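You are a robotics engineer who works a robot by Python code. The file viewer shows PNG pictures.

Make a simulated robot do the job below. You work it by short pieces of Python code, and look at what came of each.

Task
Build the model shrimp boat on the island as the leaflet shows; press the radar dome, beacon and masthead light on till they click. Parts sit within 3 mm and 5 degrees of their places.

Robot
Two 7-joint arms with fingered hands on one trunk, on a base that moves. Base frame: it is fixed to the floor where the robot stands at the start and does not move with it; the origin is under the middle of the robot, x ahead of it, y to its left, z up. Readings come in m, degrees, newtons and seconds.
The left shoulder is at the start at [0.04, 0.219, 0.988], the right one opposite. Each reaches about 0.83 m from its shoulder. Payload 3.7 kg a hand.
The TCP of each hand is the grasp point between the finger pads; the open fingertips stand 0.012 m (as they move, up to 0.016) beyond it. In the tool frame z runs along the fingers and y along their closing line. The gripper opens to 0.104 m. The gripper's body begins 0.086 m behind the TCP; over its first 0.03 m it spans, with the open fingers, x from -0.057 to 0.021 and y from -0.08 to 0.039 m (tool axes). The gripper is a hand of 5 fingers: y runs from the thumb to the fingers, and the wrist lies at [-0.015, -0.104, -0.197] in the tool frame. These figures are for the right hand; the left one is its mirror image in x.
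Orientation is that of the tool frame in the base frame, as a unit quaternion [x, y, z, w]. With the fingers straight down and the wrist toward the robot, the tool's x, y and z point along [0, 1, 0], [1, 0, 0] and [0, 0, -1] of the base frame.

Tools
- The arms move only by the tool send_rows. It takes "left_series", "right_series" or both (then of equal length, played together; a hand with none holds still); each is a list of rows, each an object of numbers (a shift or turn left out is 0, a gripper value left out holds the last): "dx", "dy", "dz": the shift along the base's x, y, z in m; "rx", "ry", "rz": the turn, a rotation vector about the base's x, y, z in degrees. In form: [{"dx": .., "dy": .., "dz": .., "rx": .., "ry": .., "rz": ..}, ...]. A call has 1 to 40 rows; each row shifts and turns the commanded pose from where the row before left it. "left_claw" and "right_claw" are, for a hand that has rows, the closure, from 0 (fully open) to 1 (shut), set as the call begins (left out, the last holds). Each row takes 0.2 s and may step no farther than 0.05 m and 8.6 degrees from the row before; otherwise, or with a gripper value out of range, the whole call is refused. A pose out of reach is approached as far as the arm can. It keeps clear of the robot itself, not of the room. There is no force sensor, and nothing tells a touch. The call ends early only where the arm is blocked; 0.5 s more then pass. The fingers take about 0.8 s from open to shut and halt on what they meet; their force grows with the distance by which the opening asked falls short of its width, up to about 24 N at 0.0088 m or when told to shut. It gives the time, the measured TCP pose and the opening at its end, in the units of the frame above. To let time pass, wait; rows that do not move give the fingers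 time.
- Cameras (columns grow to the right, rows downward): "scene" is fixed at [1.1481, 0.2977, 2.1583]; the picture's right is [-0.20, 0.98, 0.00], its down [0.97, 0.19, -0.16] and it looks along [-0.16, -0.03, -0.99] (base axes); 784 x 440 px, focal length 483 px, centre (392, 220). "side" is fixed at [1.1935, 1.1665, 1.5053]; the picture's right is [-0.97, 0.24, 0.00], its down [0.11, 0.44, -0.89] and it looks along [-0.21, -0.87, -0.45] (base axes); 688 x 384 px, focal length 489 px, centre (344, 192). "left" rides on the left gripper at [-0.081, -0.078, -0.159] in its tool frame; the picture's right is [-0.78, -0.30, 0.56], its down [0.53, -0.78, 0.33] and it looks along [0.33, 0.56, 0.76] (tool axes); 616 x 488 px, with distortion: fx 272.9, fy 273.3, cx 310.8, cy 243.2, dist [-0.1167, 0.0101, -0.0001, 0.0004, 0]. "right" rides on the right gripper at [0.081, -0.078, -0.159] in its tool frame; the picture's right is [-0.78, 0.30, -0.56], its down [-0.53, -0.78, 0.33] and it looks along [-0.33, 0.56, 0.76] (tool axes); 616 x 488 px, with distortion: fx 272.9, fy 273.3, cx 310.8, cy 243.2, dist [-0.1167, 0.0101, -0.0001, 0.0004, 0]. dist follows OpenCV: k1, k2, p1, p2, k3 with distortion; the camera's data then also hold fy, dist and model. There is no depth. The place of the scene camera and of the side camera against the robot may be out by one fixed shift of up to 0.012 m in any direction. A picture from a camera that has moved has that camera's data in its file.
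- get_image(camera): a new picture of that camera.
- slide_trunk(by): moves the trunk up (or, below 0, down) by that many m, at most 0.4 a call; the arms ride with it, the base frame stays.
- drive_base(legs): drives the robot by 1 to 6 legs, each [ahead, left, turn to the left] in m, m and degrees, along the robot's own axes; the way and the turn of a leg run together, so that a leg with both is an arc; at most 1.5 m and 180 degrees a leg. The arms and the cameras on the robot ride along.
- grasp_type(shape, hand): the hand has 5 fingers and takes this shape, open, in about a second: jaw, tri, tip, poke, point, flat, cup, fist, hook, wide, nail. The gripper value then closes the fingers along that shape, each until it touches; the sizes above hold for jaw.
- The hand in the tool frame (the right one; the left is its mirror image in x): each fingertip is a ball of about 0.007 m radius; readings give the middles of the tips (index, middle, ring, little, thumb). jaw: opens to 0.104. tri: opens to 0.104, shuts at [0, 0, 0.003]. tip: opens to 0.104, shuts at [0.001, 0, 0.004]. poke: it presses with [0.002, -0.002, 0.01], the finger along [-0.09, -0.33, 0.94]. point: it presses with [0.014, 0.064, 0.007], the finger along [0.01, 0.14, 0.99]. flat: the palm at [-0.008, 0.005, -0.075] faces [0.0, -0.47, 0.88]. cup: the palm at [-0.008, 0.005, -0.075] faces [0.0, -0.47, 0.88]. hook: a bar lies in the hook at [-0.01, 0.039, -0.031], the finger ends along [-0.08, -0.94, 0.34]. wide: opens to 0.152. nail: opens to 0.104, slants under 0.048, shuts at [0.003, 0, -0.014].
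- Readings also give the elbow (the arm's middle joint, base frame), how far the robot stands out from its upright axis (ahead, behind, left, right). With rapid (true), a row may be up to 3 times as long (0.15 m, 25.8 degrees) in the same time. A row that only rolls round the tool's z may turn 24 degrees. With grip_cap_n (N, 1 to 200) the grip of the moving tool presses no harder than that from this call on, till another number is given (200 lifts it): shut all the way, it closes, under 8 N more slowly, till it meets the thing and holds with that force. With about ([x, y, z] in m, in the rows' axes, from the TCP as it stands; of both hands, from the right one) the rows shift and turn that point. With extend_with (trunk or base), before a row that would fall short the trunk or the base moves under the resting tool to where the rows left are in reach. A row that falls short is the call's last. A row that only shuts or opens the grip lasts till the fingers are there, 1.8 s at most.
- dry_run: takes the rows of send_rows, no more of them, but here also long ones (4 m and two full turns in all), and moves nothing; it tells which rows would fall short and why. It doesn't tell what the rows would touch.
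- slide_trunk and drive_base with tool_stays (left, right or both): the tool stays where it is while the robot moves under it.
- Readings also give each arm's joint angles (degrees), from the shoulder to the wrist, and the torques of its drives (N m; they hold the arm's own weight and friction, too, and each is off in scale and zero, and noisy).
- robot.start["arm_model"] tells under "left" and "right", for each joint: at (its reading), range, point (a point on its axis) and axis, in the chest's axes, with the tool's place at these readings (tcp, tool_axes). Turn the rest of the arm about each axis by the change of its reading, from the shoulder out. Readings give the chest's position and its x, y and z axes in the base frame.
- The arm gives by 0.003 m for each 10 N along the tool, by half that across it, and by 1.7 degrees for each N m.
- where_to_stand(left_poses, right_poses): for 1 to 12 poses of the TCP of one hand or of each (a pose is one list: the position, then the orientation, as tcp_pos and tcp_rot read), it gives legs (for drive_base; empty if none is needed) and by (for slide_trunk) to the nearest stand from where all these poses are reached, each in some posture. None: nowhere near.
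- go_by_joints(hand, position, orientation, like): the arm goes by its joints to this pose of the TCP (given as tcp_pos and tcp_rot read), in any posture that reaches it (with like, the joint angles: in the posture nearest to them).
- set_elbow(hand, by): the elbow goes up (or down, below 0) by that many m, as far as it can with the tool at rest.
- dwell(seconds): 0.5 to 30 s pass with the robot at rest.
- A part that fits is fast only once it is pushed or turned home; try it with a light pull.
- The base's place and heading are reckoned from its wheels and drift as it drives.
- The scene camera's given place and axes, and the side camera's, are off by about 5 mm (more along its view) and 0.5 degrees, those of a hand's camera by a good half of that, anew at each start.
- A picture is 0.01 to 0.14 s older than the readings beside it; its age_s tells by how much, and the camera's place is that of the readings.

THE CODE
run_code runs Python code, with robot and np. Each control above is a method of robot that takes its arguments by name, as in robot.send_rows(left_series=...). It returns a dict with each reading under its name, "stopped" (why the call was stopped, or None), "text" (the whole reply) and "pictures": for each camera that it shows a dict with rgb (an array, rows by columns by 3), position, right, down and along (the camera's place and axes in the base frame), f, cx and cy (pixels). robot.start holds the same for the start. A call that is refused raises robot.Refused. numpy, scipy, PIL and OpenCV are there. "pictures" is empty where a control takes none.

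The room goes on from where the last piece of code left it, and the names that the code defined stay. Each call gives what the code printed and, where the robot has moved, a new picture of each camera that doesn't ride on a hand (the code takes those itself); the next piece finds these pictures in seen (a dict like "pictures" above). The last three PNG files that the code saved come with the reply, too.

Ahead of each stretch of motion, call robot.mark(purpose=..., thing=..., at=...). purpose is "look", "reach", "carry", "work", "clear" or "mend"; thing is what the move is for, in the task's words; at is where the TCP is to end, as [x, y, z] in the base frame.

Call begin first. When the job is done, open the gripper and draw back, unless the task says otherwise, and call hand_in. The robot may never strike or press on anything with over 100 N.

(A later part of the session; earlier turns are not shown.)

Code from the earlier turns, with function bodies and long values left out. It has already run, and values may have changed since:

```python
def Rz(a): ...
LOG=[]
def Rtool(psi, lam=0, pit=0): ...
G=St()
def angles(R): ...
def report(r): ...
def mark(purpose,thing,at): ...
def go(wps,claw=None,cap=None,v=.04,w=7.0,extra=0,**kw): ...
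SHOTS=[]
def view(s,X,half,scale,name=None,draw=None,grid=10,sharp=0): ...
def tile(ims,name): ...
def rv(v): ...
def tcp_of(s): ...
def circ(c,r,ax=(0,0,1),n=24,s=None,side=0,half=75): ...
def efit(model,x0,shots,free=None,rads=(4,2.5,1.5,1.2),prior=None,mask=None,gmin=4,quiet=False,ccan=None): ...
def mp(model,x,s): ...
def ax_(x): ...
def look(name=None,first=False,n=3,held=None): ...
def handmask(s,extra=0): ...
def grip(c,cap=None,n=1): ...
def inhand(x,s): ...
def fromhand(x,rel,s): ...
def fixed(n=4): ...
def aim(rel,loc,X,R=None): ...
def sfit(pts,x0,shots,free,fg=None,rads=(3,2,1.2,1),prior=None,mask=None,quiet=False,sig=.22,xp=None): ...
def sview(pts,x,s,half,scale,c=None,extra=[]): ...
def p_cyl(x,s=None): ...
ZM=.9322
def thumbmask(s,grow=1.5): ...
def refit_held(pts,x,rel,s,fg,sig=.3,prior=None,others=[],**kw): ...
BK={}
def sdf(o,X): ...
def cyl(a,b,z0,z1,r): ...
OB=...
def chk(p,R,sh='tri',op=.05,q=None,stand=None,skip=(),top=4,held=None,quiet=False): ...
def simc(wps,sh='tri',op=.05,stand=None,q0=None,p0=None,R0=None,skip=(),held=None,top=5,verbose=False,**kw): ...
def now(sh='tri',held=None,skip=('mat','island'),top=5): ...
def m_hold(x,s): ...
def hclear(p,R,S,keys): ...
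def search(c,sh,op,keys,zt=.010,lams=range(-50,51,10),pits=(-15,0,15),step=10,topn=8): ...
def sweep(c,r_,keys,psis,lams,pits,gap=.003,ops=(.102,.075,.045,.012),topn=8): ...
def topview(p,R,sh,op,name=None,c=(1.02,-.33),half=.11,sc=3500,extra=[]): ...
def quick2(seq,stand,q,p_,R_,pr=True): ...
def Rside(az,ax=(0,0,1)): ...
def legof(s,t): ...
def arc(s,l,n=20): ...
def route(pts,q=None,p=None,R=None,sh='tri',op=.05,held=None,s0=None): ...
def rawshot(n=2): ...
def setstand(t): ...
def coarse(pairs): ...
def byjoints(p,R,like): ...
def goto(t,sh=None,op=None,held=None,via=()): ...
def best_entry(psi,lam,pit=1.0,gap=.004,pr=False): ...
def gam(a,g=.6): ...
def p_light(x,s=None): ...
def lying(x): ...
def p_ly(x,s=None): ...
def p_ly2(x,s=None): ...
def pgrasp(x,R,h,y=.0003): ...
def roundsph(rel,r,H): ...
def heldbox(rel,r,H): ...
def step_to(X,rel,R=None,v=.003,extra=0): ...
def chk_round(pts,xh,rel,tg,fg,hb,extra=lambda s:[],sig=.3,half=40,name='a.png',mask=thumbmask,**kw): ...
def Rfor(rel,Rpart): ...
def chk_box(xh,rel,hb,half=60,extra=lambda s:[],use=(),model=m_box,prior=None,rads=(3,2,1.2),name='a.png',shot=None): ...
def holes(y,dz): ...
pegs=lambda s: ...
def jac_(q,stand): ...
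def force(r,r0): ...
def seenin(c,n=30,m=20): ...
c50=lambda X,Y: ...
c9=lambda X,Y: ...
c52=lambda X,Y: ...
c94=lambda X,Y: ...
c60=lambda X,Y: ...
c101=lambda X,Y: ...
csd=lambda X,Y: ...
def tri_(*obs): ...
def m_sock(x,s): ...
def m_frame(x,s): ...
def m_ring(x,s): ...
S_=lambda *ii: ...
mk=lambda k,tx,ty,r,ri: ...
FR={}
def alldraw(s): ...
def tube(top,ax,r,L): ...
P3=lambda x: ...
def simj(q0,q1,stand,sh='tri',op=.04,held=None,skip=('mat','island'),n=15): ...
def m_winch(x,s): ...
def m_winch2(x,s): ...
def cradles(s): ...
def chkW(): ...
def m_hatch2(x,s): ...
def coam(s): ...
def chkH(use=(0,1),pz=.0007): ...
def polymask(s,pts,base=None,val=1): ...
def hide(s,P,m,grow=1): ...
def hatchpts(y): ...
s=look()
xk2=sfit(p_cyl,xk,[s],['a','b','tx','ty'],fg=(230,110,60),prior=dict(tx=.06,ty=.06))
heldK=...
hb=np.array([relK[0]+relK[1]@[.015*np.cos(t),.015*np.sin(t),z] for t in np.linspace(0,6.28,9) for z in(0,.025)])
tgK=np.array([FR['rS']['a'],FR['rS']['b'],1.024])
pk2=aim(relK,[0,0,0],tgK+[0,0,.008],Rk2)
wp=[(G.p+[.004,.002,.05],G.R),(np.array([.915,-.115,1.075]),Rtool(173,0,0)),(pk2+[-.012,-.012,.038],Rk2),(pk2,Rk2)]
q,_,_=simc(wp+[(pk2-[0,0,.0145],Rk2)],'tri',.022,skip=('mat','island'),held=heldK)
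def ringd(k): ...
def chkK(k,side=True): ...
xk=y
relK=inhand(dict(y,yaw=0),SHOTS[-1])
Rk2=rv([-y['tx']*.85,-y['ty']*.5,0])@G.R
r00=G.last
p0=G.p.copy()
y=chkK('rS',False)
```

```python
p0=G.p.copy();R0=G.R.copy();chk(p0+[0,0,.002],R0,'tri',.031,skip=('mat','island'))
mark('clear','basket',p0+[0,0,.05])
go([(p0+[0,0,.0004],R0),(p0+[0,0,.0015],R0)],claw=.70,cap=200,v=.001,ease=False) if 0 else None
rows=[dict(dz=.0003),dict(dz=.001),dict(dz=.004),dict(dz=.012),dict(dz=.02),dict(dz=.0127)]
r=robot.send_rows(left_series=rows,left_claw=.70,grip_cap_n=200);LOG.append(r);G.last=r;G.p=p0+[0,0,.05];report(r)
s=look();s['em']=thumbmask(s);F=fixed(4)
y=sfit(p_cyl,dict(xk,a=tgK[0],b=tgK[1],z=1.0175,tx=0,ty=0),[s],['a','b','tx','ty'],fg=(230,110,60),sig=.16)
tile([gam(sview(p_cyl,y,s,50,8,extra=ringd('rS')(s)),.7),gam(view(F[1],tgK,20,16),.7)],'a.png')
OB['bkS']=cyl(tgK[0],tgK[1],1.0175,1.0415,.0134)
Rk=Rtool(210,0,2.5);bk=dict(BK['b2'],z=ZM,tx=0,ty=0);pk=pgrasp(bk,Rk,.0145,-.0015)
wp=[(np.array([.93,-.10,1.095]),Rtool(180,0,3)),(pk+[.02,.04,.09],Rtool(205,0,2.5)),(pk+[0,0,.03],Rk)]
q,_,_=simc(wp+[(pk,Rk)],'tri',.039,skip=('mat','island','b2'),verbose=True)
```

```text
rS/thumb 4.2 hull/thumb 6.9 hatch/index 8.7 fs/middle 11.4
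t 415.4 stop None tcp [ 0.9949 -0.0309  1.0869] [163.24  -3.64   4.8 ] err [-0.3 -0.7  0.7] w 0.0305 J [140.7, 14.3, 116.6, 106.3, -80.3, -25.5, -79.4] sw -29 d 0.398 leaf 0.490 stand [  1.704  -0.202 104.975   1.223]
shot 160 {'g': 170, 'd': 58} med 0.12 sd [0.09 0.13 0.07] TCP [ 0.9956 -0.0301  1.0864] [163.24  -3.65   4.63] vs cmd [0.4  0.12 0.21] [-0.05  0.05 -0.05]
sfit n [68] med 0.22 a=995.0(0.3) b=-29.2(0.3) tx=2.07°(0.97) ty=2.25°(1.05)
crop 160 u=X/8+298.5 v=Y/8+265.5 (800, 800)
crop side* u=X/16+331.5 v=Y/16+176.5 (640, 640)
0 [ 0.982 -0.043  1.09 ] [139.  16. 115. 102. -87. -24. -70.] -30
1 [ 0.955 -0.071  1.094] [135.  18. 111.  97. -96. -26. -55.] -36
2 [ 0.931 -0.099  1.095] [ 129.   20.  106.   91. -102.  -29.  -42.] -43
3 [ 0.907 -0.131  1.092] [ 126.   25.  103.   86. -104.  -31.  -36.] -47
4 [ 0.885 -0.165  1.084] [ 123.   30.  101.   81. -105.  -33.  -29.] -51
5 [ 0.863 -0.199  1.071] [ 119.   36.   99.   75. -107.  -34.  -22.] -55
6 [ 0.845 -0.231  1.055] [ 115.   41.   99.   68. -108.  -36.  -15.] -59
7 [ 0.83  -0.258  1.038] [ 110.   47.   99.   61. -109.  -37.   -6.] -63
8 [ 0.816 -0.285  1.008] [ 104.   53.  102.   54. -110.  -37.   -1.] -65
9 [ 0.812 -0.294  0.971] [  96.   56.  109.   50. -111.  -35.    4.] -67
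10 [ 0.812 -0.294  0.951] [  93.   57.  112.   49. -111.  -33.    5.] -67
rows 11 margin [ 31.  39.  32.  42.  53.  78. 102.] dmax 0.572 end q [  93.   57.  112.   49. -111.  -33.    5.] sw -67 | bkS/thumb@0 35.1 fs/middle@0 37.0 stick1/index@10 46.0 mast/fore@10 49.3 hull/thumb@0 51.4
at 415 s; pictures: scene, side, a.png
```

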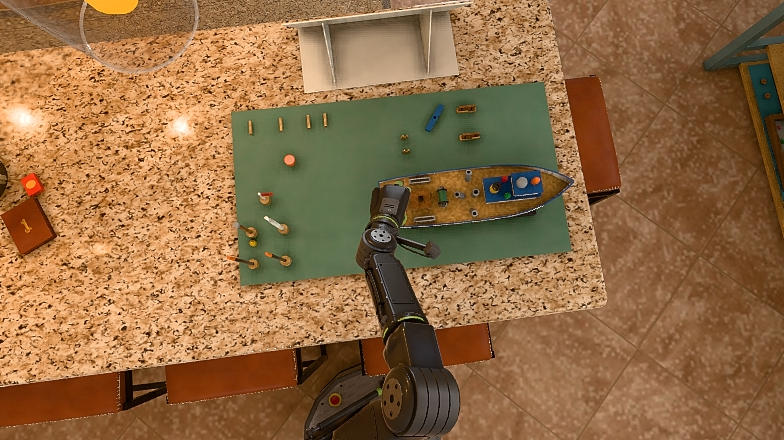

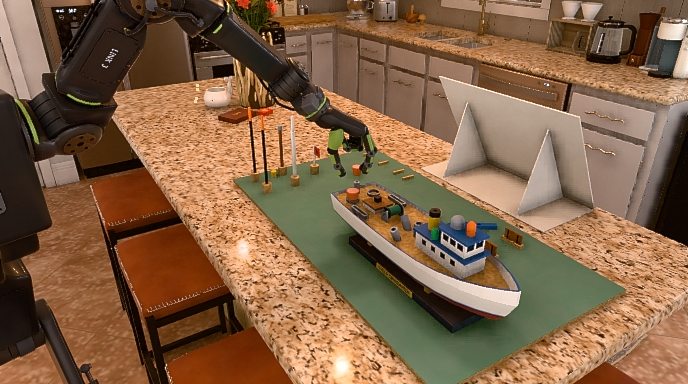

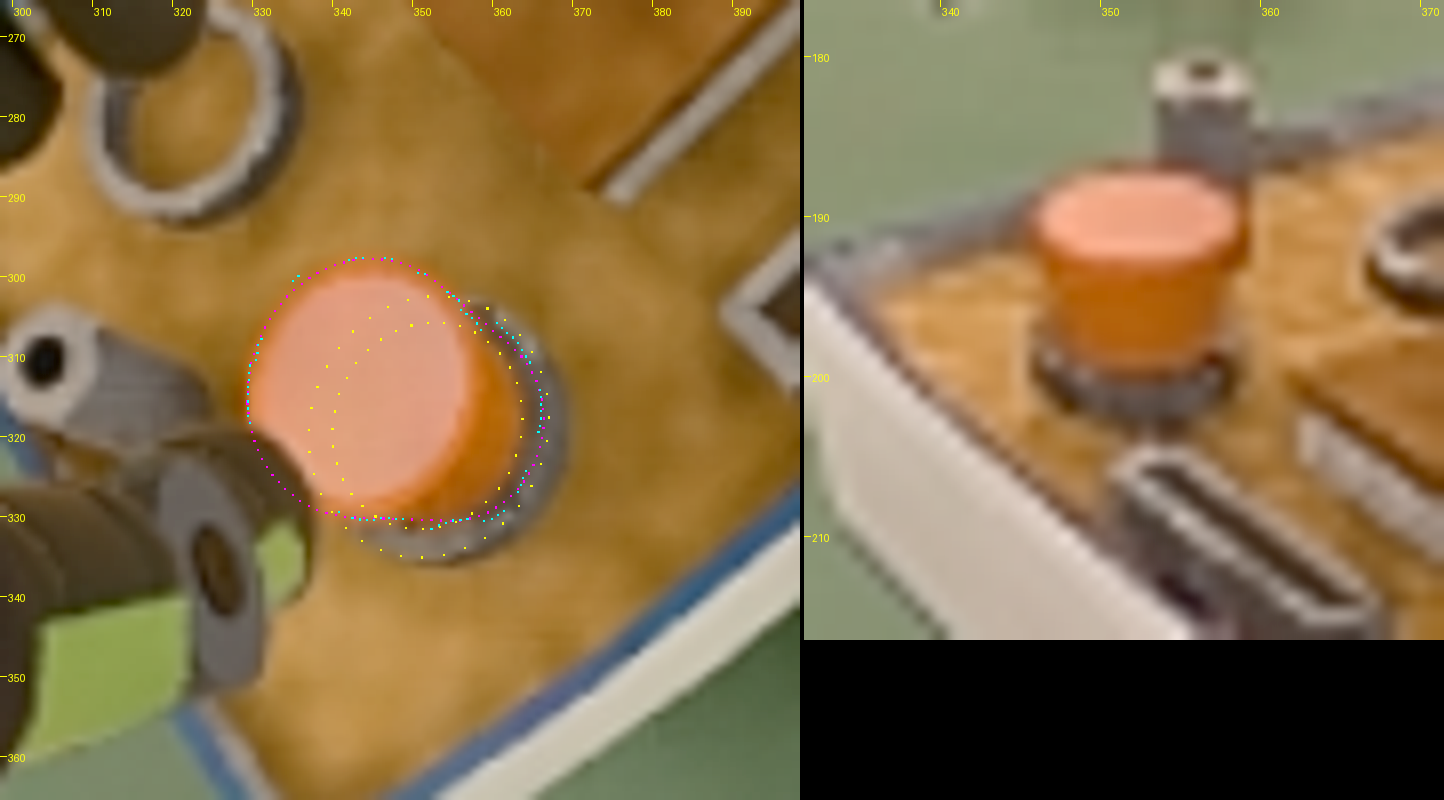

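```python
def release(claw,rise=.05,d=(0,0,1)):
    d=Rz(G.yaw).as_matrix()@np.array(d,float);st=np.array([.0003,.001,.004,.012,.02]);st=st[np.cumsum(st)<rise];rest=rise-st.sum();n=int(np.ceil(rest/.025));st=np.r_[st,[rest/n]*n]
    r=robot.send_rows(left_series=[dict(dx=float(d[0]*t),dy=float(d[1]*t),dz=float(d[2]*t)) for t in st],left_claw=float(claw),grip_cap_n=200);LOG.append(r);G.last=r;G.p=G.p+Rz(-G.yaw).as_matrix()@d*rise;report(r);return r
mark('reach','basket',pk)
go(wp,claw=.64)
s=look();s['em']=handmask(s);bk2=sfit(p_cyl,bk,[s],['a','b'],fg=(230,110,60));now()
gam(sview(p_cyl,bk2,s,50,8),.8).save('a.png')
```

```text
t 418.1 stop None tcp [ 0.8124 -0.2935  0.9813] [-150.11    0.19    2.64] err [0.5 0.3 0.7] w 0.0354 J [99.0, 53.8, 105.6, 54.5, -108.0, -35.1, -0.3] sw -67 d 0.561 leaf 0.297 stand [  1.704  -0.202 104.98    1.222]
shot 161 {'g': 316, 'd': 0} med 0.07 sd [0.17 0.1  0.19] TCP [ 0.8126 -0.2945  0.98  ] [-150.07    0.26    2.59] vs cmd [ 0.75 -0.72 -0.59] [-0.27 -0.05 -0.06]
sfit n [120] med 0.26 a=813.3(0.1) b=-293.0(0.1)
b2/thumb 15.1 mast/fore 60.0 cloth/little 60.4 stick1/index 64.3 flag/little 69.9
crop 161 u=X/8+290.5 v=Y/8+257.5 (800, 800)
at 418 s; pictures: scene, side, a.png
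```

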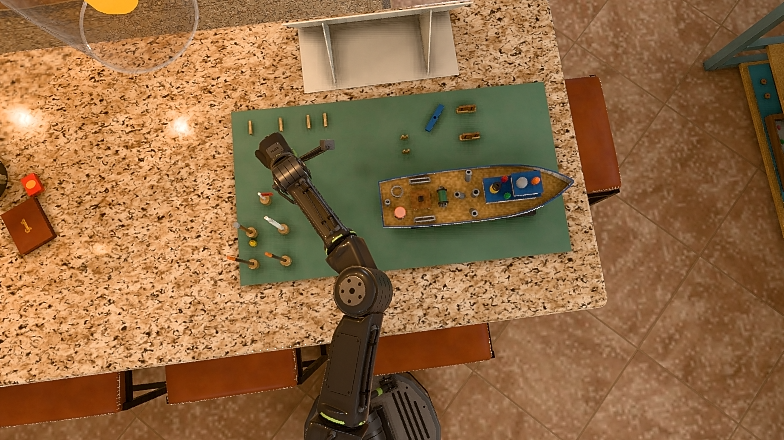

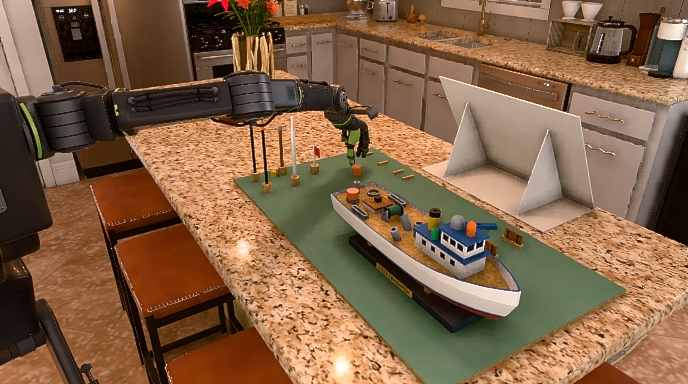

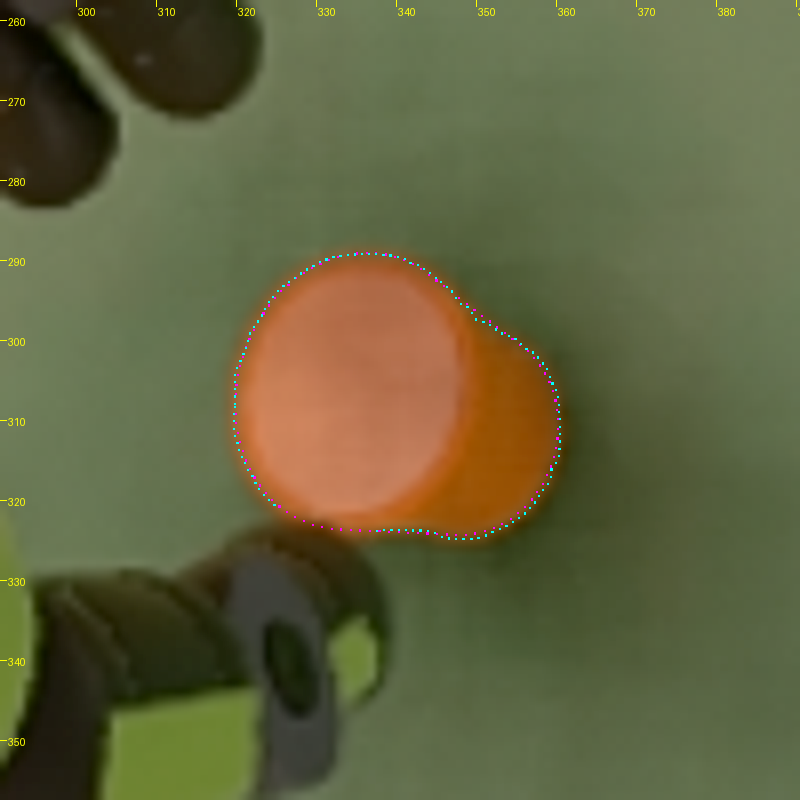

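```python
bk2.update(r=BK['b1']['r'],r2=BK['b1']['r2'],H=BK['b1']['H']);bk2=sfit(p_cyl,bk2,[s],['a','b'],fg=(230,110,60))
pk=pgrasp(bk2,Rk,.0145,-.001)
go([(pk,Rk)],v=.015)
s=look();s['em']=handmask(s);bk3=sfit(p_cyl,bk2,[s],['a','b'],fg=(230,110,60));p,R=tcp_of(s);e=R.T@(P3(bk3)+[0,0,.0145]-p);print('in tool',np.round(e*1e3,2))
assert abs(e[0])<.002 and abs(e[1]+.0012)<.0025
grip(1,4,n=5)
s=look();s['em']=thumbmask(s);xk=sfit(p_cyl,bk3,[s],['a','b','tx','ty'],fg=(230,110,60),prior=dict(tx=.06,ty=.06));relK=inhand(dict(xk,yaw=0),s);print(relK[0])
gam(sview(p_cyl,xk,s,45,9),.7).save('b.png');OB.pop('b2')
heldK=np.array([np.r_[relK[0]+relK[1]@[0,0,.0115],.0135]]+[np.r_[relK[0]+relK[1]@[.008*np.cos(t),.008*np.sin(t),.003],.003] for t in np.arange(8)*.785])
hb=np.array([relK[0]+relK[1]@[.015*np.cos(t),.015*np.sin(t),z] for t in np.linspace(0,6.28,9) for z in(0,.025)])
Rk2=Rz(203-210).as_matrix()@relK[1].T;tgK=np.array([FR['rP']['a'],FR['rP']['b'],1.024]);pk2=aim(relK,[0,0,0],tgK+[0,0,.008],Rk2);print(angles(Rk2))
wp=[(G.p+[.004,.008,.04],G.R),(np.array([.87,-.16,1.065]),Rk2),(pk2+[-.014,-.025,.035],Rk2),(pk2,Rk2)]
q,_,_=simc(wp+[(pk2-[0,0,.013],Rk2)],'tri',.022,skip=('mat','island'),held=heldK,top=8);assert q[5]<-15 and abs(xk['tx'])+abs(xk['ty'])<.14
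```

```text
sfit n [119] med 0.13 a=813.4(0.1) b=-292.9(0.1)
t 419.0 stop None tcp [ 0.8126 -0.2923  0.9498] [-149.73   -0.33    2.6 ] err [-0.   1.  -0.7] w 0.0354 J [95.2, 55.0, 111.7, 53.0, -109.3, -31.7, 1.4] sw -65 d 0.564 leaf 0.300 stand [  1.704  -0.202 104.988   1.222]
shot 162 {'g': 366, 'd': 0} med 0.08 sd [0.13 0.08 0.14] TCP [ 0.8122 -0.2925  0.9498] [-149.68   -0.32    2.69] vs cmd [-0.45  0.79 -0.74] [0.18 0.32 0.31]
sfit n [136] med 0.16 a=813.5(0.1) b=-292.8(0.1)
in tool [ 0.93 -1.08  3.04]
t 420.7 stop None tcp [ 0.8142 -0.2938  0.9505] [-149.85   -0.03    2.72] err [ 2.  -1.3  0.7] w 0.0163 J [95.2, 55.0, 111.6, 53.0, -109.4, -31.9, 1.3] sw -65 d 0.564 leaf 0.300 stand [  1.704  -0.202 104.981   1.222]
tips [[-0.0098, 0.0135, 0.0037], [0.0094, 0.0155, 0.0038], [0.0243, -0.007, -0.0614], [0.0356, -0.007, -0.0669], [-0.001, -0.0178, 0.0035]]
shot 163 {'g': 396, 'd': 0} med 0.06 sd [0.11 0.08 0.12] TCP [ 0.8126 -0.2934  0.9501] [-149.83   -0.06    2.66] vs cmd [ 0.4  -0.93  0.34] [-0.21 -0.15 -0.13]
sfit n [96] med 0.15 a=812.5(0.3) b=-294.4(0.3) tx=5.60°(1.55) ty=-0.23°(1.05)
[ 0.0008 -0.0002  0.0179]
crop 163 u=X/9+271.5 v=Y/9+253.5 (810, 810)
[-157.17    4.69    5.66]
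rows 11 margin [ 64.  30.  39.  49.  48.  70. 155.] dmax 0.567 end q [  97.    7.   98.   81. -114.  -42.   17.] sw -79 | rP/held@10 -7.0 hull/held@10 -0.5 bkS/thumb@10 11.5 hatch/thumb@10 12.2 co/thumb@10 15.4 fs/held@10 17.3 rS/thumb@10 17.6 slP/held@10 21.3
at 421 s; pictures: scene, side, b.png
```

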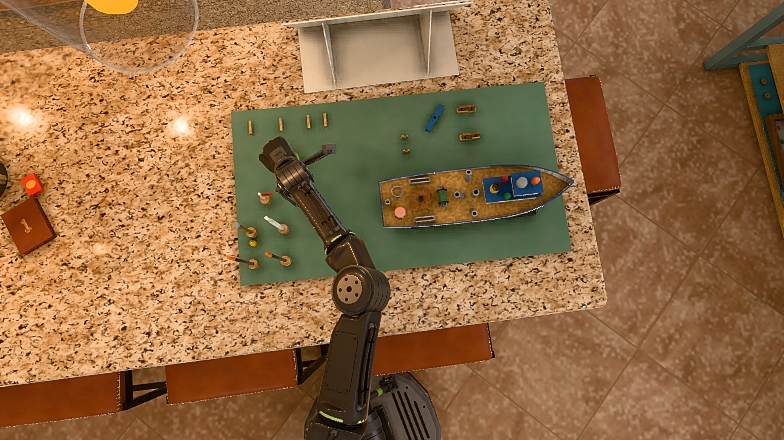

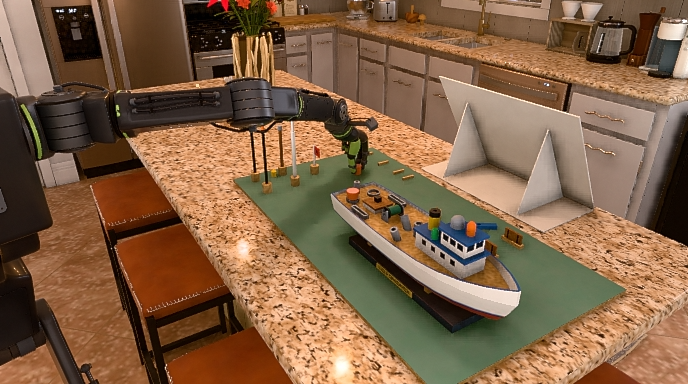

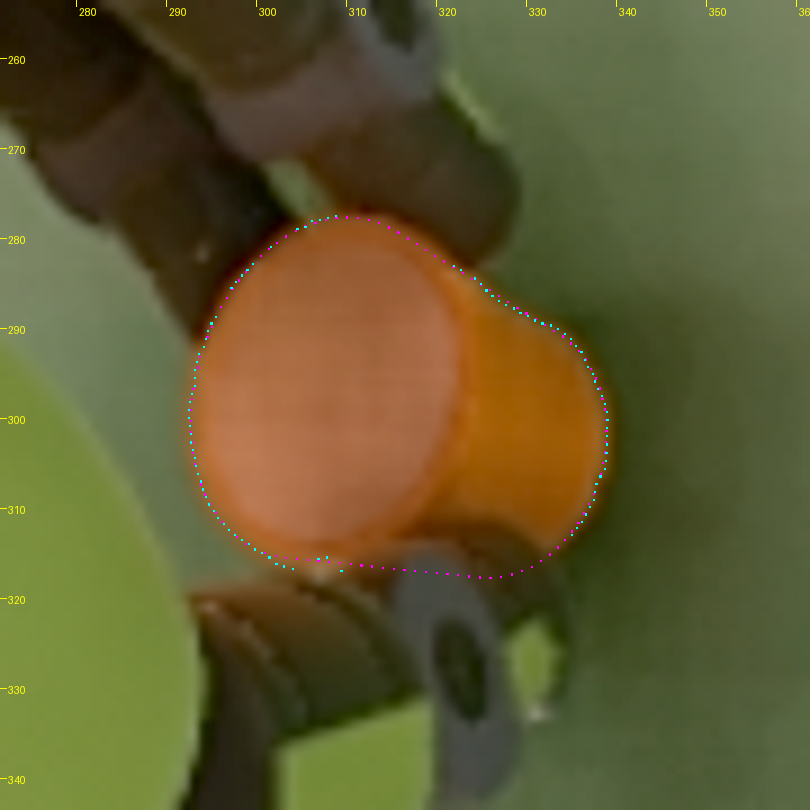

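```python
Rk2=Rtool(203,1.5,4.5);pk2=aim(relK,[0,0,0],tgK+[0,0,.008],Rk2)
wp=[(G.p+[.004,.008,.04],G.R),(np.array([.87,-.16,1.065]),Rk2),(pk2+[-.014,-.025,.035],Rk2),(pk2,Rk2)]
mark('carry','basket',pk2-[0,0,.0135])
go(wp)
y=chkK('rP',False)
```

```text
t 423.5 stop None tcp [ 0.943  -0.0289  1.0503] [-156.95    1.6     4.19] err [ 0.7 -0.1  0.4] w 0.017 J [102.1, 7.1, 99.0, 84.5, -113.5, -40.5, 13.4] sw -74 d 0.479 leaf 0.440 stand [  1.704  -0.202 104.974   1.22 ]
shot 164 {'g': 155, 'd': 161} med 0.24 sd [0.03 0.03 0.06] TCP [ 0.942  -0.0293  1.05  ] [-157.03    1.61    4.21] vs cmd [-0.36 -0.44  0.12] [ 0.02 -0.31  0.1 ]
sfit n [70] med 0.21 a=941.3(0.3) b=-30.6(0.4) z=1032.4(0.6) tx=2.31°(1.69) ty=-0.46°(1.19)
off [-0.48 -0.11  8.44]
crop 164 u=X/8+266.5 v=Y/8+248.5 (800, 800)
crop side* u=X/16+352.5 v=Y/16+161.5 (640, 640)
at 424 s; pictures: scene, side, a.png
```

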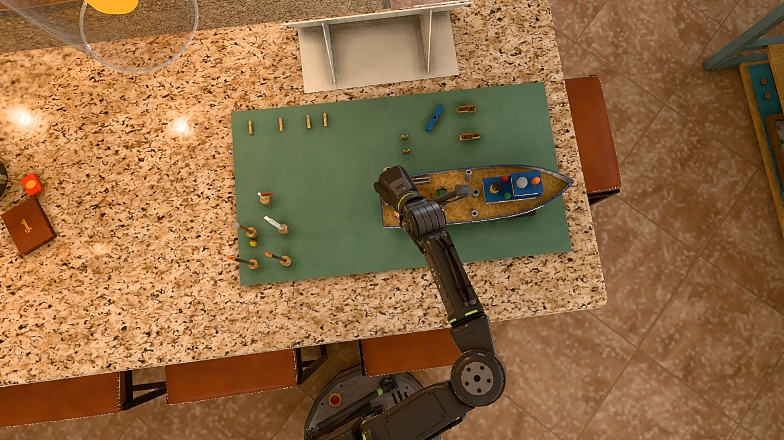

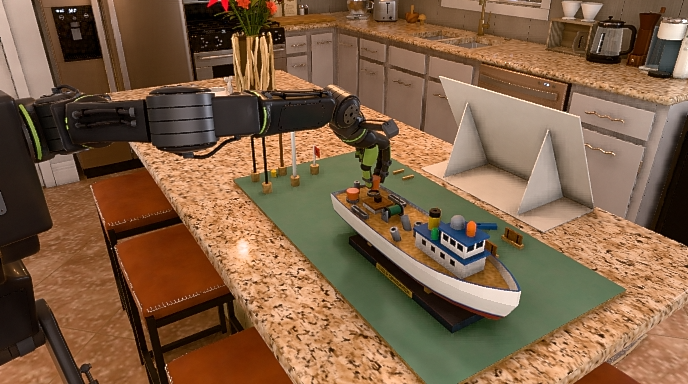

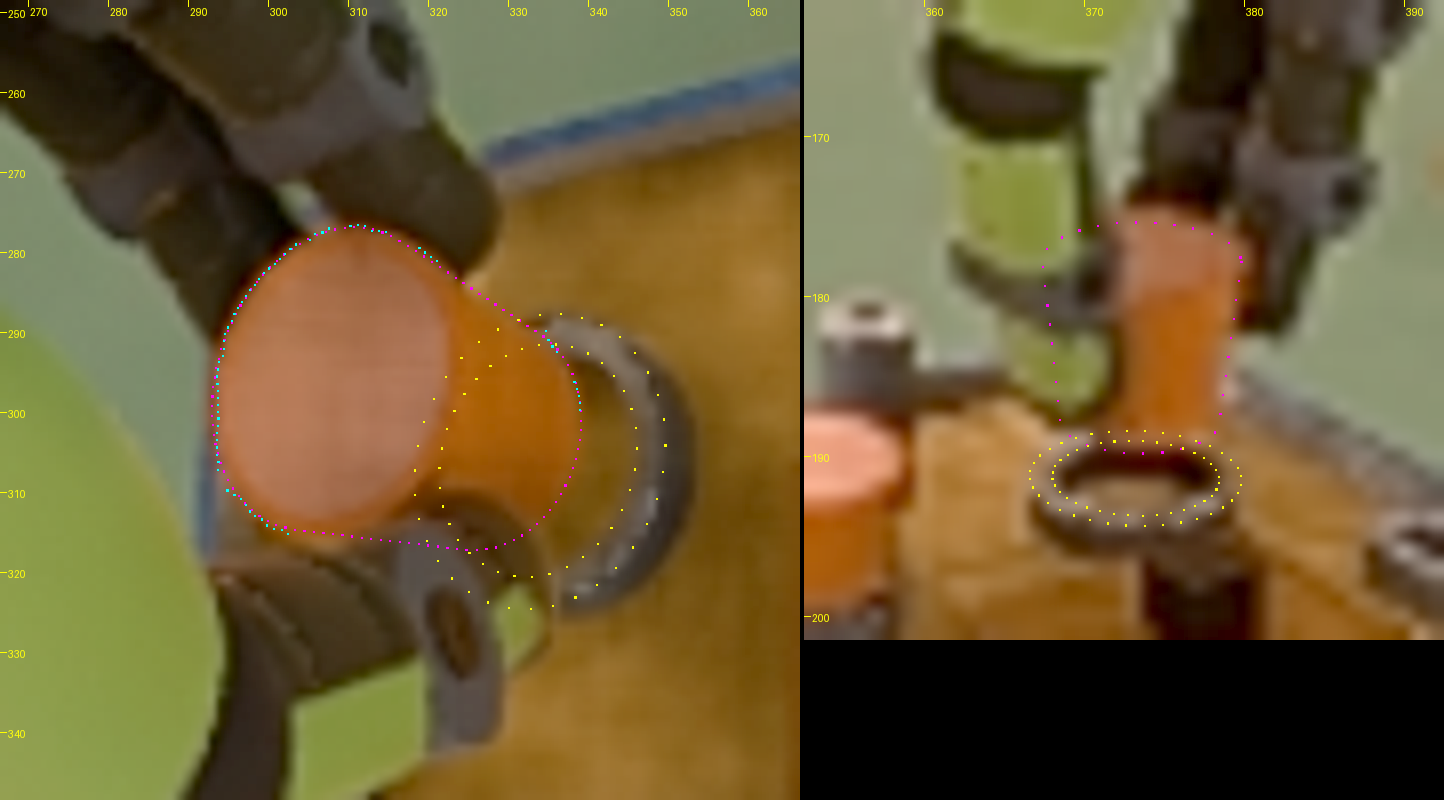

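```python
def m_bask(x,s):
    ax=ax_(x);c=P3(x);return [circ(c+ax*x['Hp'],x['rp'],ax,40),circ(c+ax*x['H'],x['r2'],ax,30,s,-1,80),circ(c,x['r'],ax,30,s,1,75)]
b0=efit(m_bask,dict(bk3,Hp=.024,rp=.0122),S_(161,162),['a','b','Hp','rp','r','r2','H'],rads=(1.5,1.2))
s=SHOTS[-1];dims={k:b0[k] for k in('Hp','rp','r','r2','H')}
y2=efit(m_bask,dict(y,**dims),[s],['a','b','z','tx','ty'],rads=(2,1.5,1.2),prior=dict(z=.001,tx=.1,ty=.1));print('off',np.round((P3(y2)-tgK)*1e3,2))
tile([gam(view(s,P3(y2)+[0,0,.01],40,10,draw=[mp(m_bask,y2,s)]),.7),gam(view(SHOTS[162],P3(b0)+[0,0,.01],40,10,draw=[mp(m_bask,b0,SHOTS[162])]),.7)],'a.png')
```

```text
fit n [65, 54] med 0.16 a=813.4(0.1) b=-293.1(0.2) Hp=24.7(0.4) rp=12.4(0.1) r=11.1(0.2) r2=13.5(0.2) H=23.2(0.5)
fit n [60] med 0.23 a=941.0(0.5) b=-31.5(0.6) z=1032.4(0.7) tx=-2.13°(0.52) ty=0.25°(0.93)
off [-0.79 -0.96  8.41]
crop 164 u=X/10+277.5 v=Y/10+258.5 (800, 800)
crop 162 u=X/10+278.5 v=Y/10+261.5 (800, 800)
at 424 s; pictures: a.png
```

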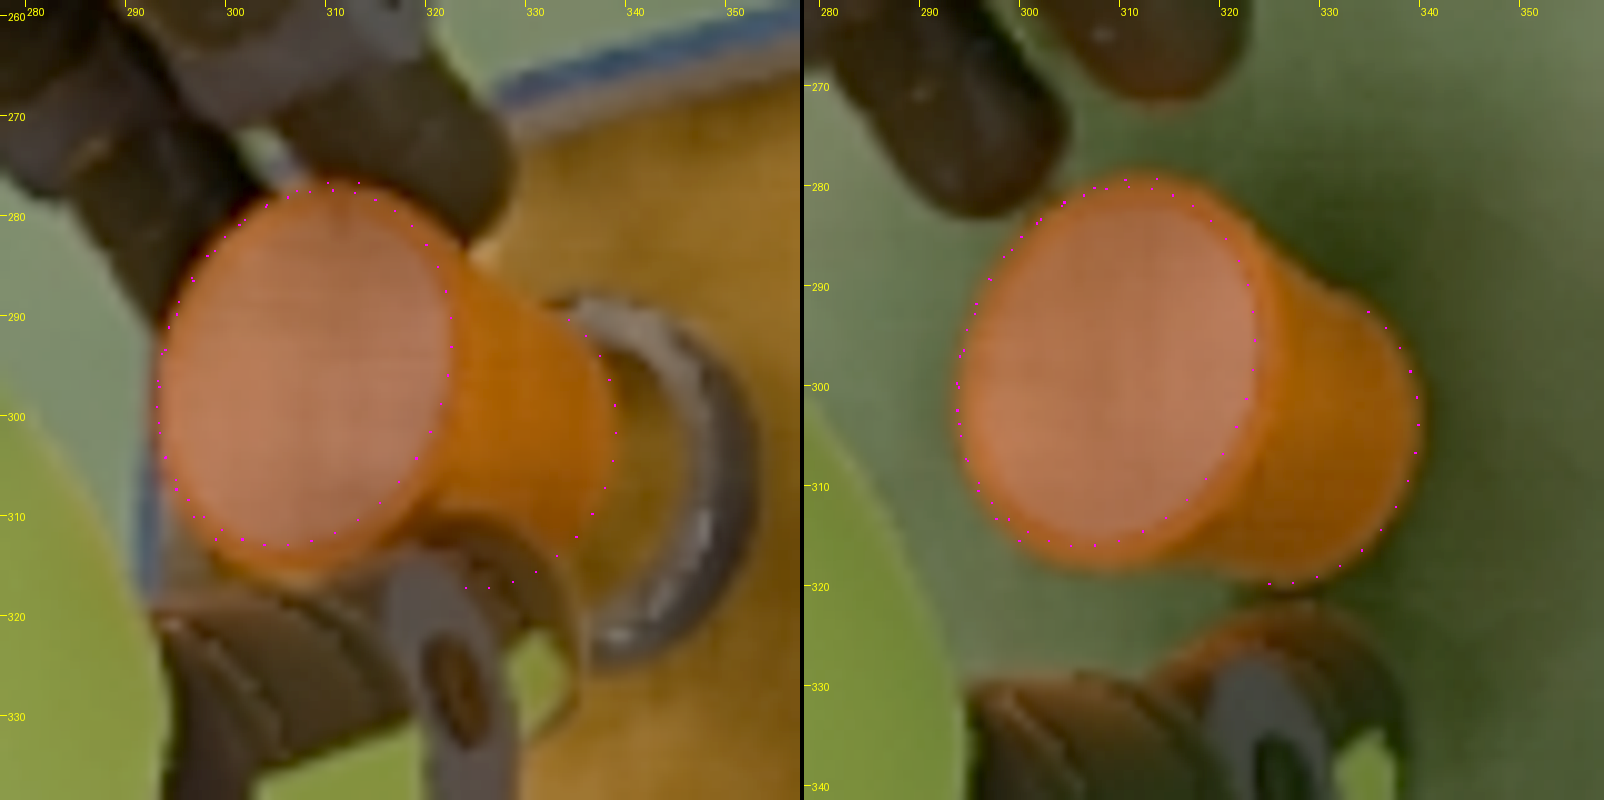

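```python
xk=dict(y,a=(y['a']+y2['a'])/2,b=(y['b']+y2['b'])/2,tx=0,ty=0);relK=inhand(dict(xk,yaw=0),s)
go([(G.p+[.0005,.0004,-.0068],G.R)],v=.004)
y=chkK('rP',False);r00=G.last;print(np.round((P3(fromhand(xk,relK,SHOTS[-1]))-tgK)*1e3,2))
```

```text
t 424.4 stop None tcp [ 0.9435 -0.0277  1.0438] [-156.95    1.6     4.19] err [0.9 1.2 0.6] w 0.0174 J [101.4, 7.1, 99.5, 84.5, -112.9, -40.1, 13.5] sw -74 d 0.479 leaf 0.440 stand [  1.704  -0.202 104.972   1.22 ]
shot 165 {'g': 182, 'd': 220} med 0.24 sd [0.03 0.02 0.05] TCP [ 0.9423 -0.0279  1.0438] [-157.04    1.61    4.2 ] vs cmd [-0.19  0.96  0.59] [ 0.01 -0.01 -0.01]
sfit n [66] med 0.12 a=941.5(0.3) b=-29.4(0.4) z=1026.5(0.6) tx=0.35°(1.45) ty=-0.33°(1.05)
off [-0.28  1.18  2.52]
crop 165 u=X/8+266.5 v=Y/8+248.5 (800, 800)
crop side* u=X/16+352.5 v=Y/16+164.5 (640, 640)
[-0.32  0.83  2.23]
at 424 s; pictures: scene, side, a.png
```

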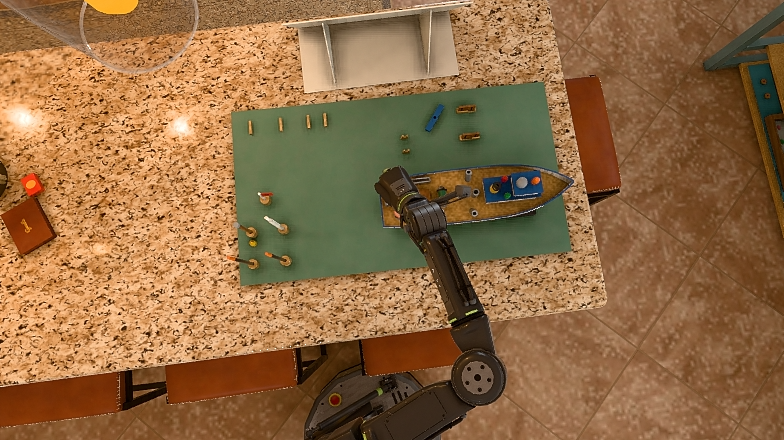

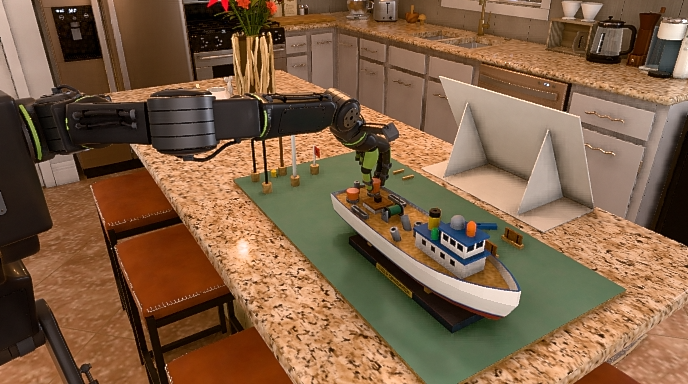

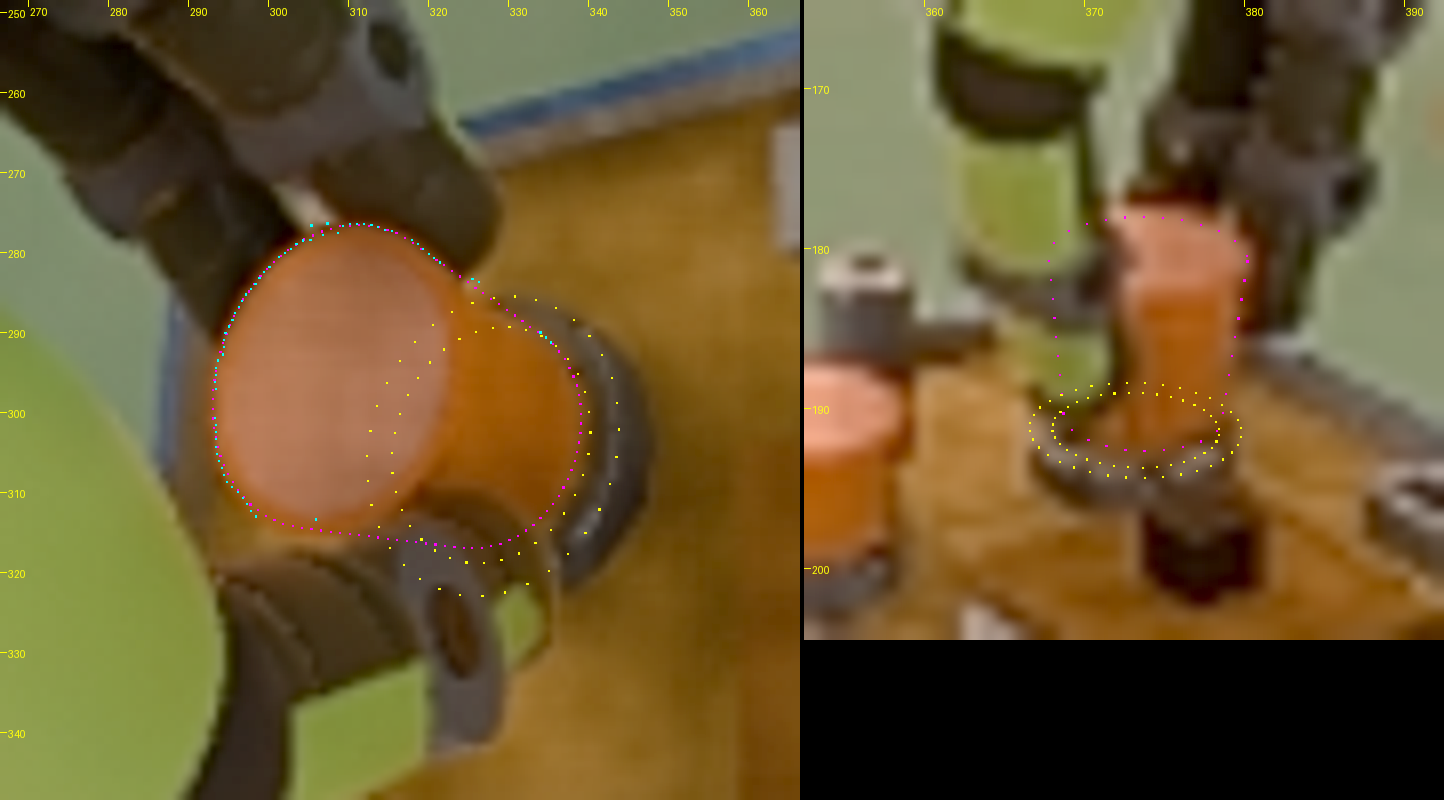

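```python
p0=G.p.copy()
go([(p0+[.0002,-.0005,-.0012],G.R),(p0+[.0002,-.0005,-.0065],G.R)],v=.0025)
y=chkK('rP',False);print(force(G.last,r00),np.round((P3(fromhand(xk,relK,SHOTS[-1]))-tgK)*1e3,2));now()
```

```text
t 425.4 stop None tcp [ 0.9423 -0.0288  1.0372] [-156.95    1.6     4.19] err [-0.2 -0.4 -0.1] w 0.0176 J [100.8, 7.3, 100.0, 84.4, -112.3, -39.6, 13.4] sw -74 d 0.479 leaf 0.439 stand [  1.704  -0.202 104.973   1.22 ]
shot 166 {'g': 168, 'd': 218} med 0.24 sd [0.03 0.02 0.05] TCP [ 0.942  -0.0286  1.0379] [-157.04    1.61    4.2 ] vs cmd [-0.49 -0.14  0.56] [-0.01 -0.    0.  ]
sfit n [62] med 0.17 a=941.2(0.3) b=-30.9(0.5) z=1022.3(0.6) tx=1.35°(1.56) ty=-0.49°(1.24)
off [-0.54 -0.34 -1.69]
crop 166 u=X/8+264.5 v=Y/8+247.5 (800, 800)
crop side* u=X/16+352.5 v=Y/16+166.5 (640, 640)
(array([-1.9, -0.1, -1.3]), np.float64(-0.6)) [-0.61  0.19 -3.7 ]
rP/thumb 2.4 hull/thumb 8.7 bkS/thumb 13.0 hatch/thumb 14.3 co/thumb 17.3
at 425 s; pictures: scene, side, a.png
```

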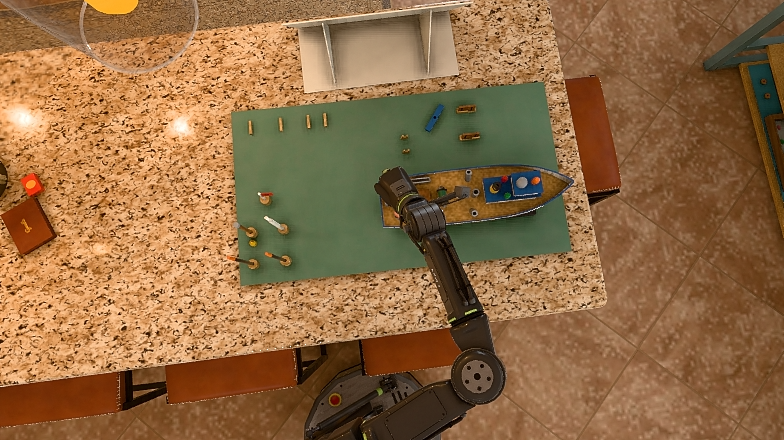

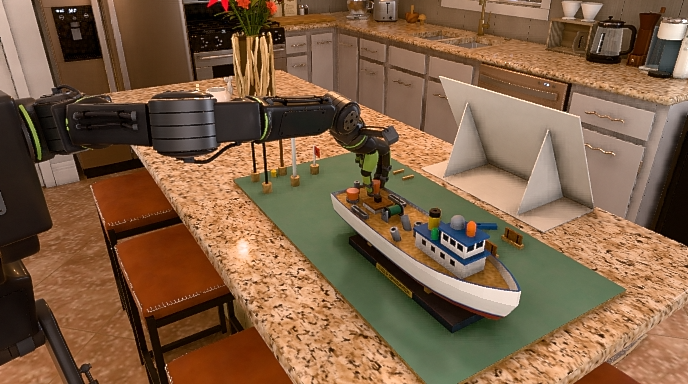

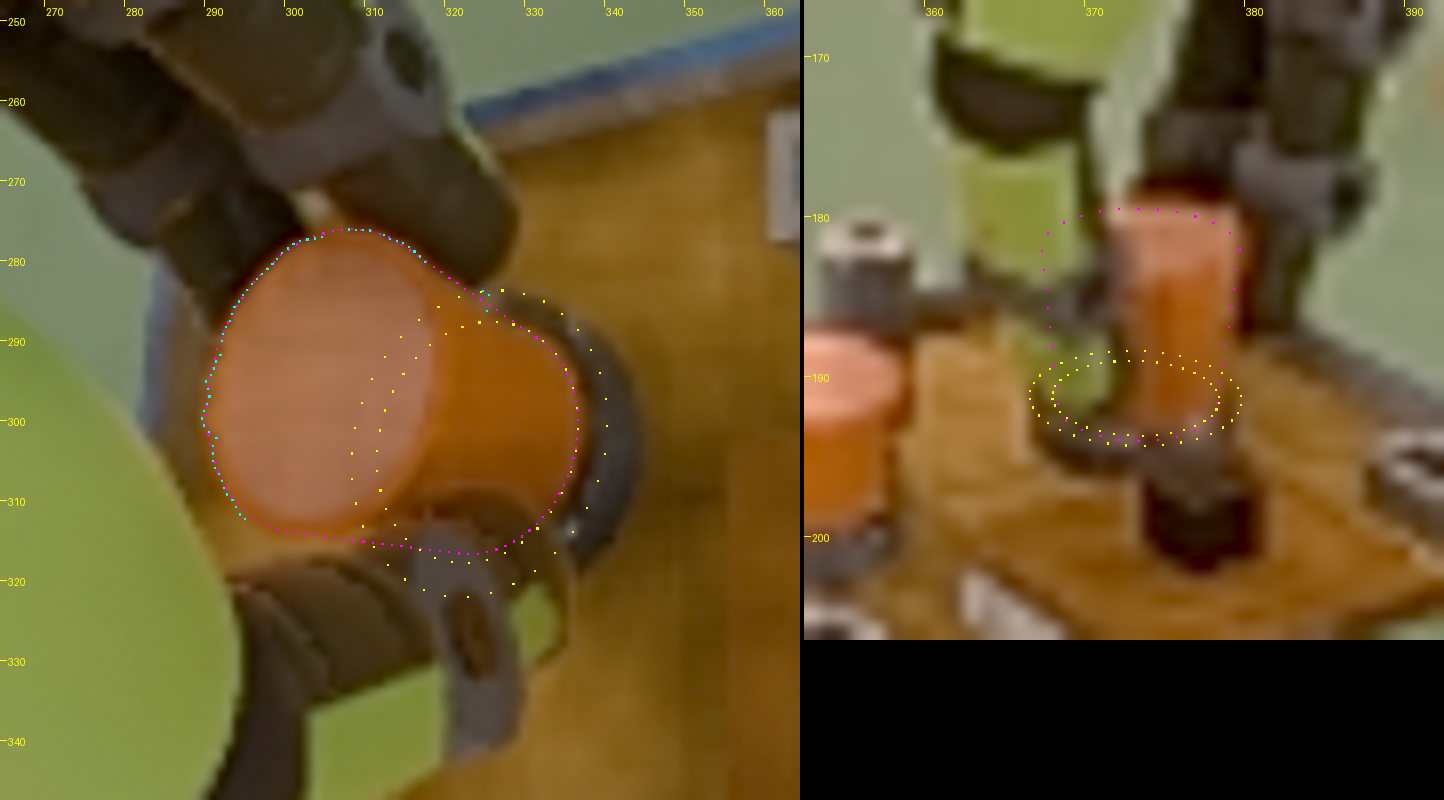

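```python
s=SHOTS[-1]
for k,yy in ((s,y),(SHOTS[165],fromhand(xk,relK,SHOTS[165]))):
    y2=efit(m_bask,dict(yy,**dims),[k],['a','b','z','tx','ty'],rads=(2,1.5,1.2),prior=dict(z=.002,tx=.2,ty=.2));print('off',np.round((P3(y2)-tgK)*1e3,2))
    r2=efit(m_ring,FR['rP'],[k],['a','b'],rads=(1.5,1.2),mask={k['id']:hide(k,p_cyl(y2),handmask(k))})
tile([gam(view(k,[*tgK[:2],1.03],35,12),.6) for k in (SHOTS[165],s)],'a.png')
```

```text
fit n [61] med 0.22 a=941.7(0.3) b=-29.6(0.5) z=1023.8(0.6) tx=1.13°(0.37) ty=-0.36°(0.56)
off [-0.09  0.93 -0.16]
fit n [8] med 0.06 a=941.9(0.3) b=-31.3(0.2)
fit n [62] med 0.22 a=942.9(0.4) b=-27.5(0.5) z=1029.3(0.6) tx=-1.03°(0.39) ty=-0.97°(0.59)
off [1.14 3.05 5.27]
fit n [12] med 0.09 a=941.8(0.2) b=-30.1(0.2)
crop 165 u=X/12+287.5 v=Y/12+266.5 (840, 840)
crop 166 u=X/12+283.5 v=Y/12+264.5 (840, 840)
at 425 s; pictures: a.png
```

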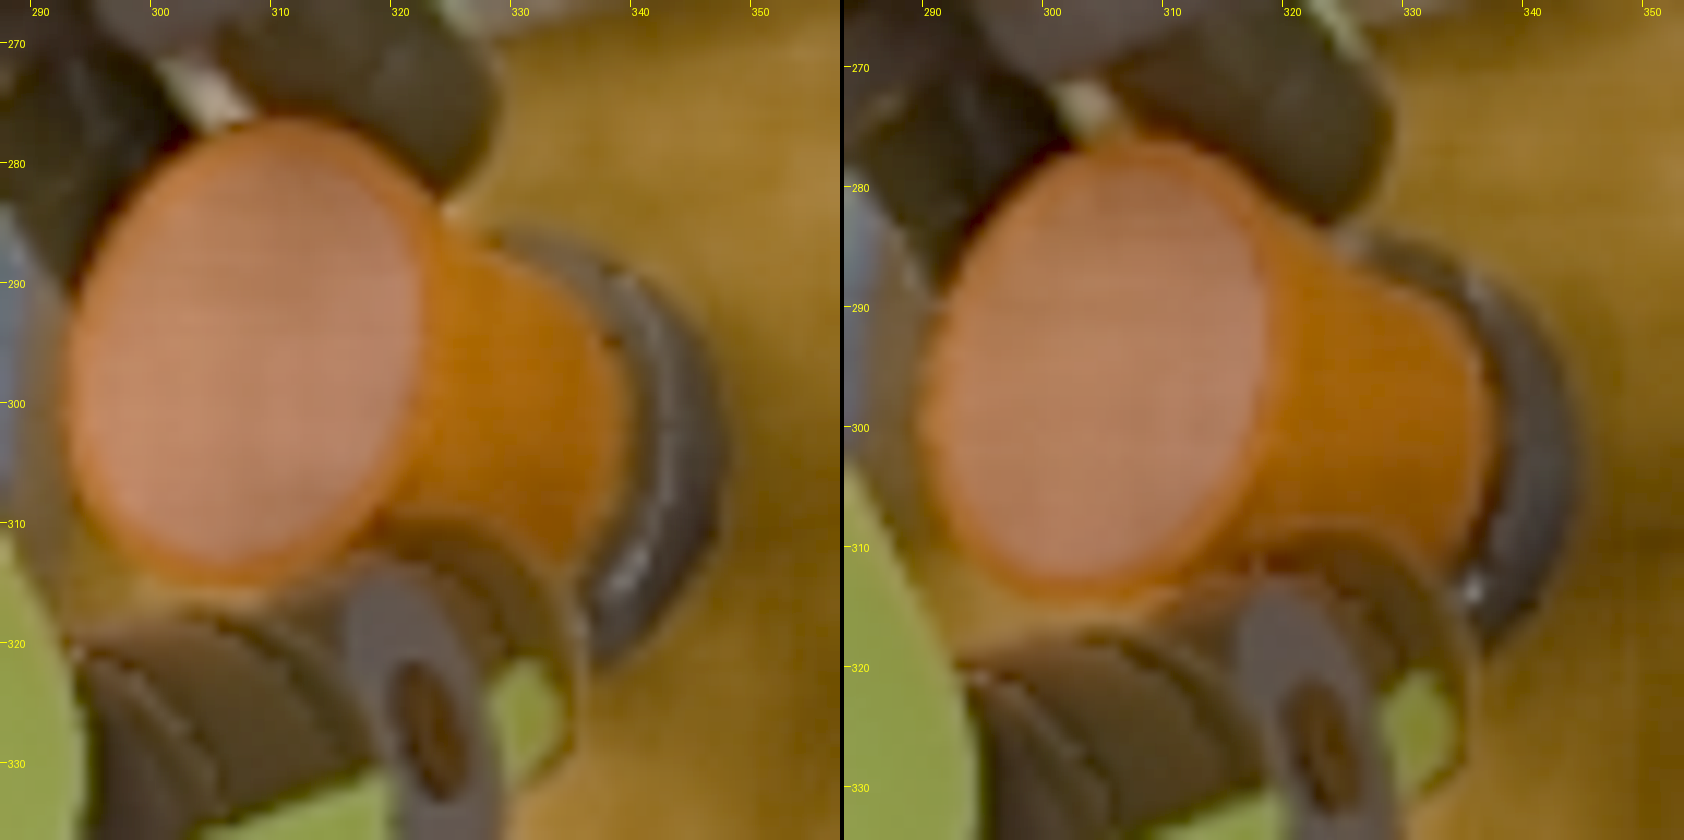

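```python
p0=G.p.copy();mark('mend','basket',p0+[0,-.0013,-.002])
go([(p0+[.0001,-.0013,.0008],G.R),(p0+[.0001,-.0012,-.002],G.R)],v=.001)
s=look(held=hb);s['em']=thumbmask(s);F=fixed(4);print(force(G.last,r00))
y2=efit(m_bask,dict(y,**dims),[s],['a','b','z','tx','ty'],rads=(3,2,1.5,1.2),prior=dict(z=.002,tx=.2,ty=.2));print('off',np.round((P3(y2)-tgK)*1e3,2));now()
tile([gam(view(s,[*tgK[:2],1.03],35,12,draw=ringd('rP')(s)),.6),gam(view(F[1],tgK,20,16),.7)],'a.png')
```

```text
t 426.9 stop None tcp [ 0.9435 -0.0294  1.0356] [-156.95    1.6     4.19] err [ 1.4  0.4 -0.3] w 0.0168 J [100.7, 7.2, 100.2, 84.7, -112.0, -39.3, 13.1] sw -74 d 0.478 leaf 0.439 stand [  1.704  -0.202 104.969   1.22 ]
shot 167 {'g': 169, 'd': 219} med 0.20 sd [0.03 0.02 0.04] TCP [ 0.9423 -0.0292  1.036 ] [-157.05    1.61    4.2 ] vs cmd [0.22 0.54 0.16] [ 0.    0.   -0.01]
(array([-0.5, -0.2, -1.4]), np.float64(-1.3))
fit n [60] med 0.23 a=943.4(0.4) b=-30.4(0.6) z=1024.2(0.7) tx=-0.29°(0.38) ty=-2.37°(0.57)
off [1.69 0.11 0.18]
rP/thumb 0.6 hull/thumb 6.9 bkS/thumb 11.9 hatch/thumb 14.5 co/thumb 17.6
crop 167 u=X/12+282.5 v=Y/12+263.5 (840, 840)
crop side* u=X/16+352.5 v=Y/16+170.5 (640, 640)
at 427 s; pictures: scene, side, a.png
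```

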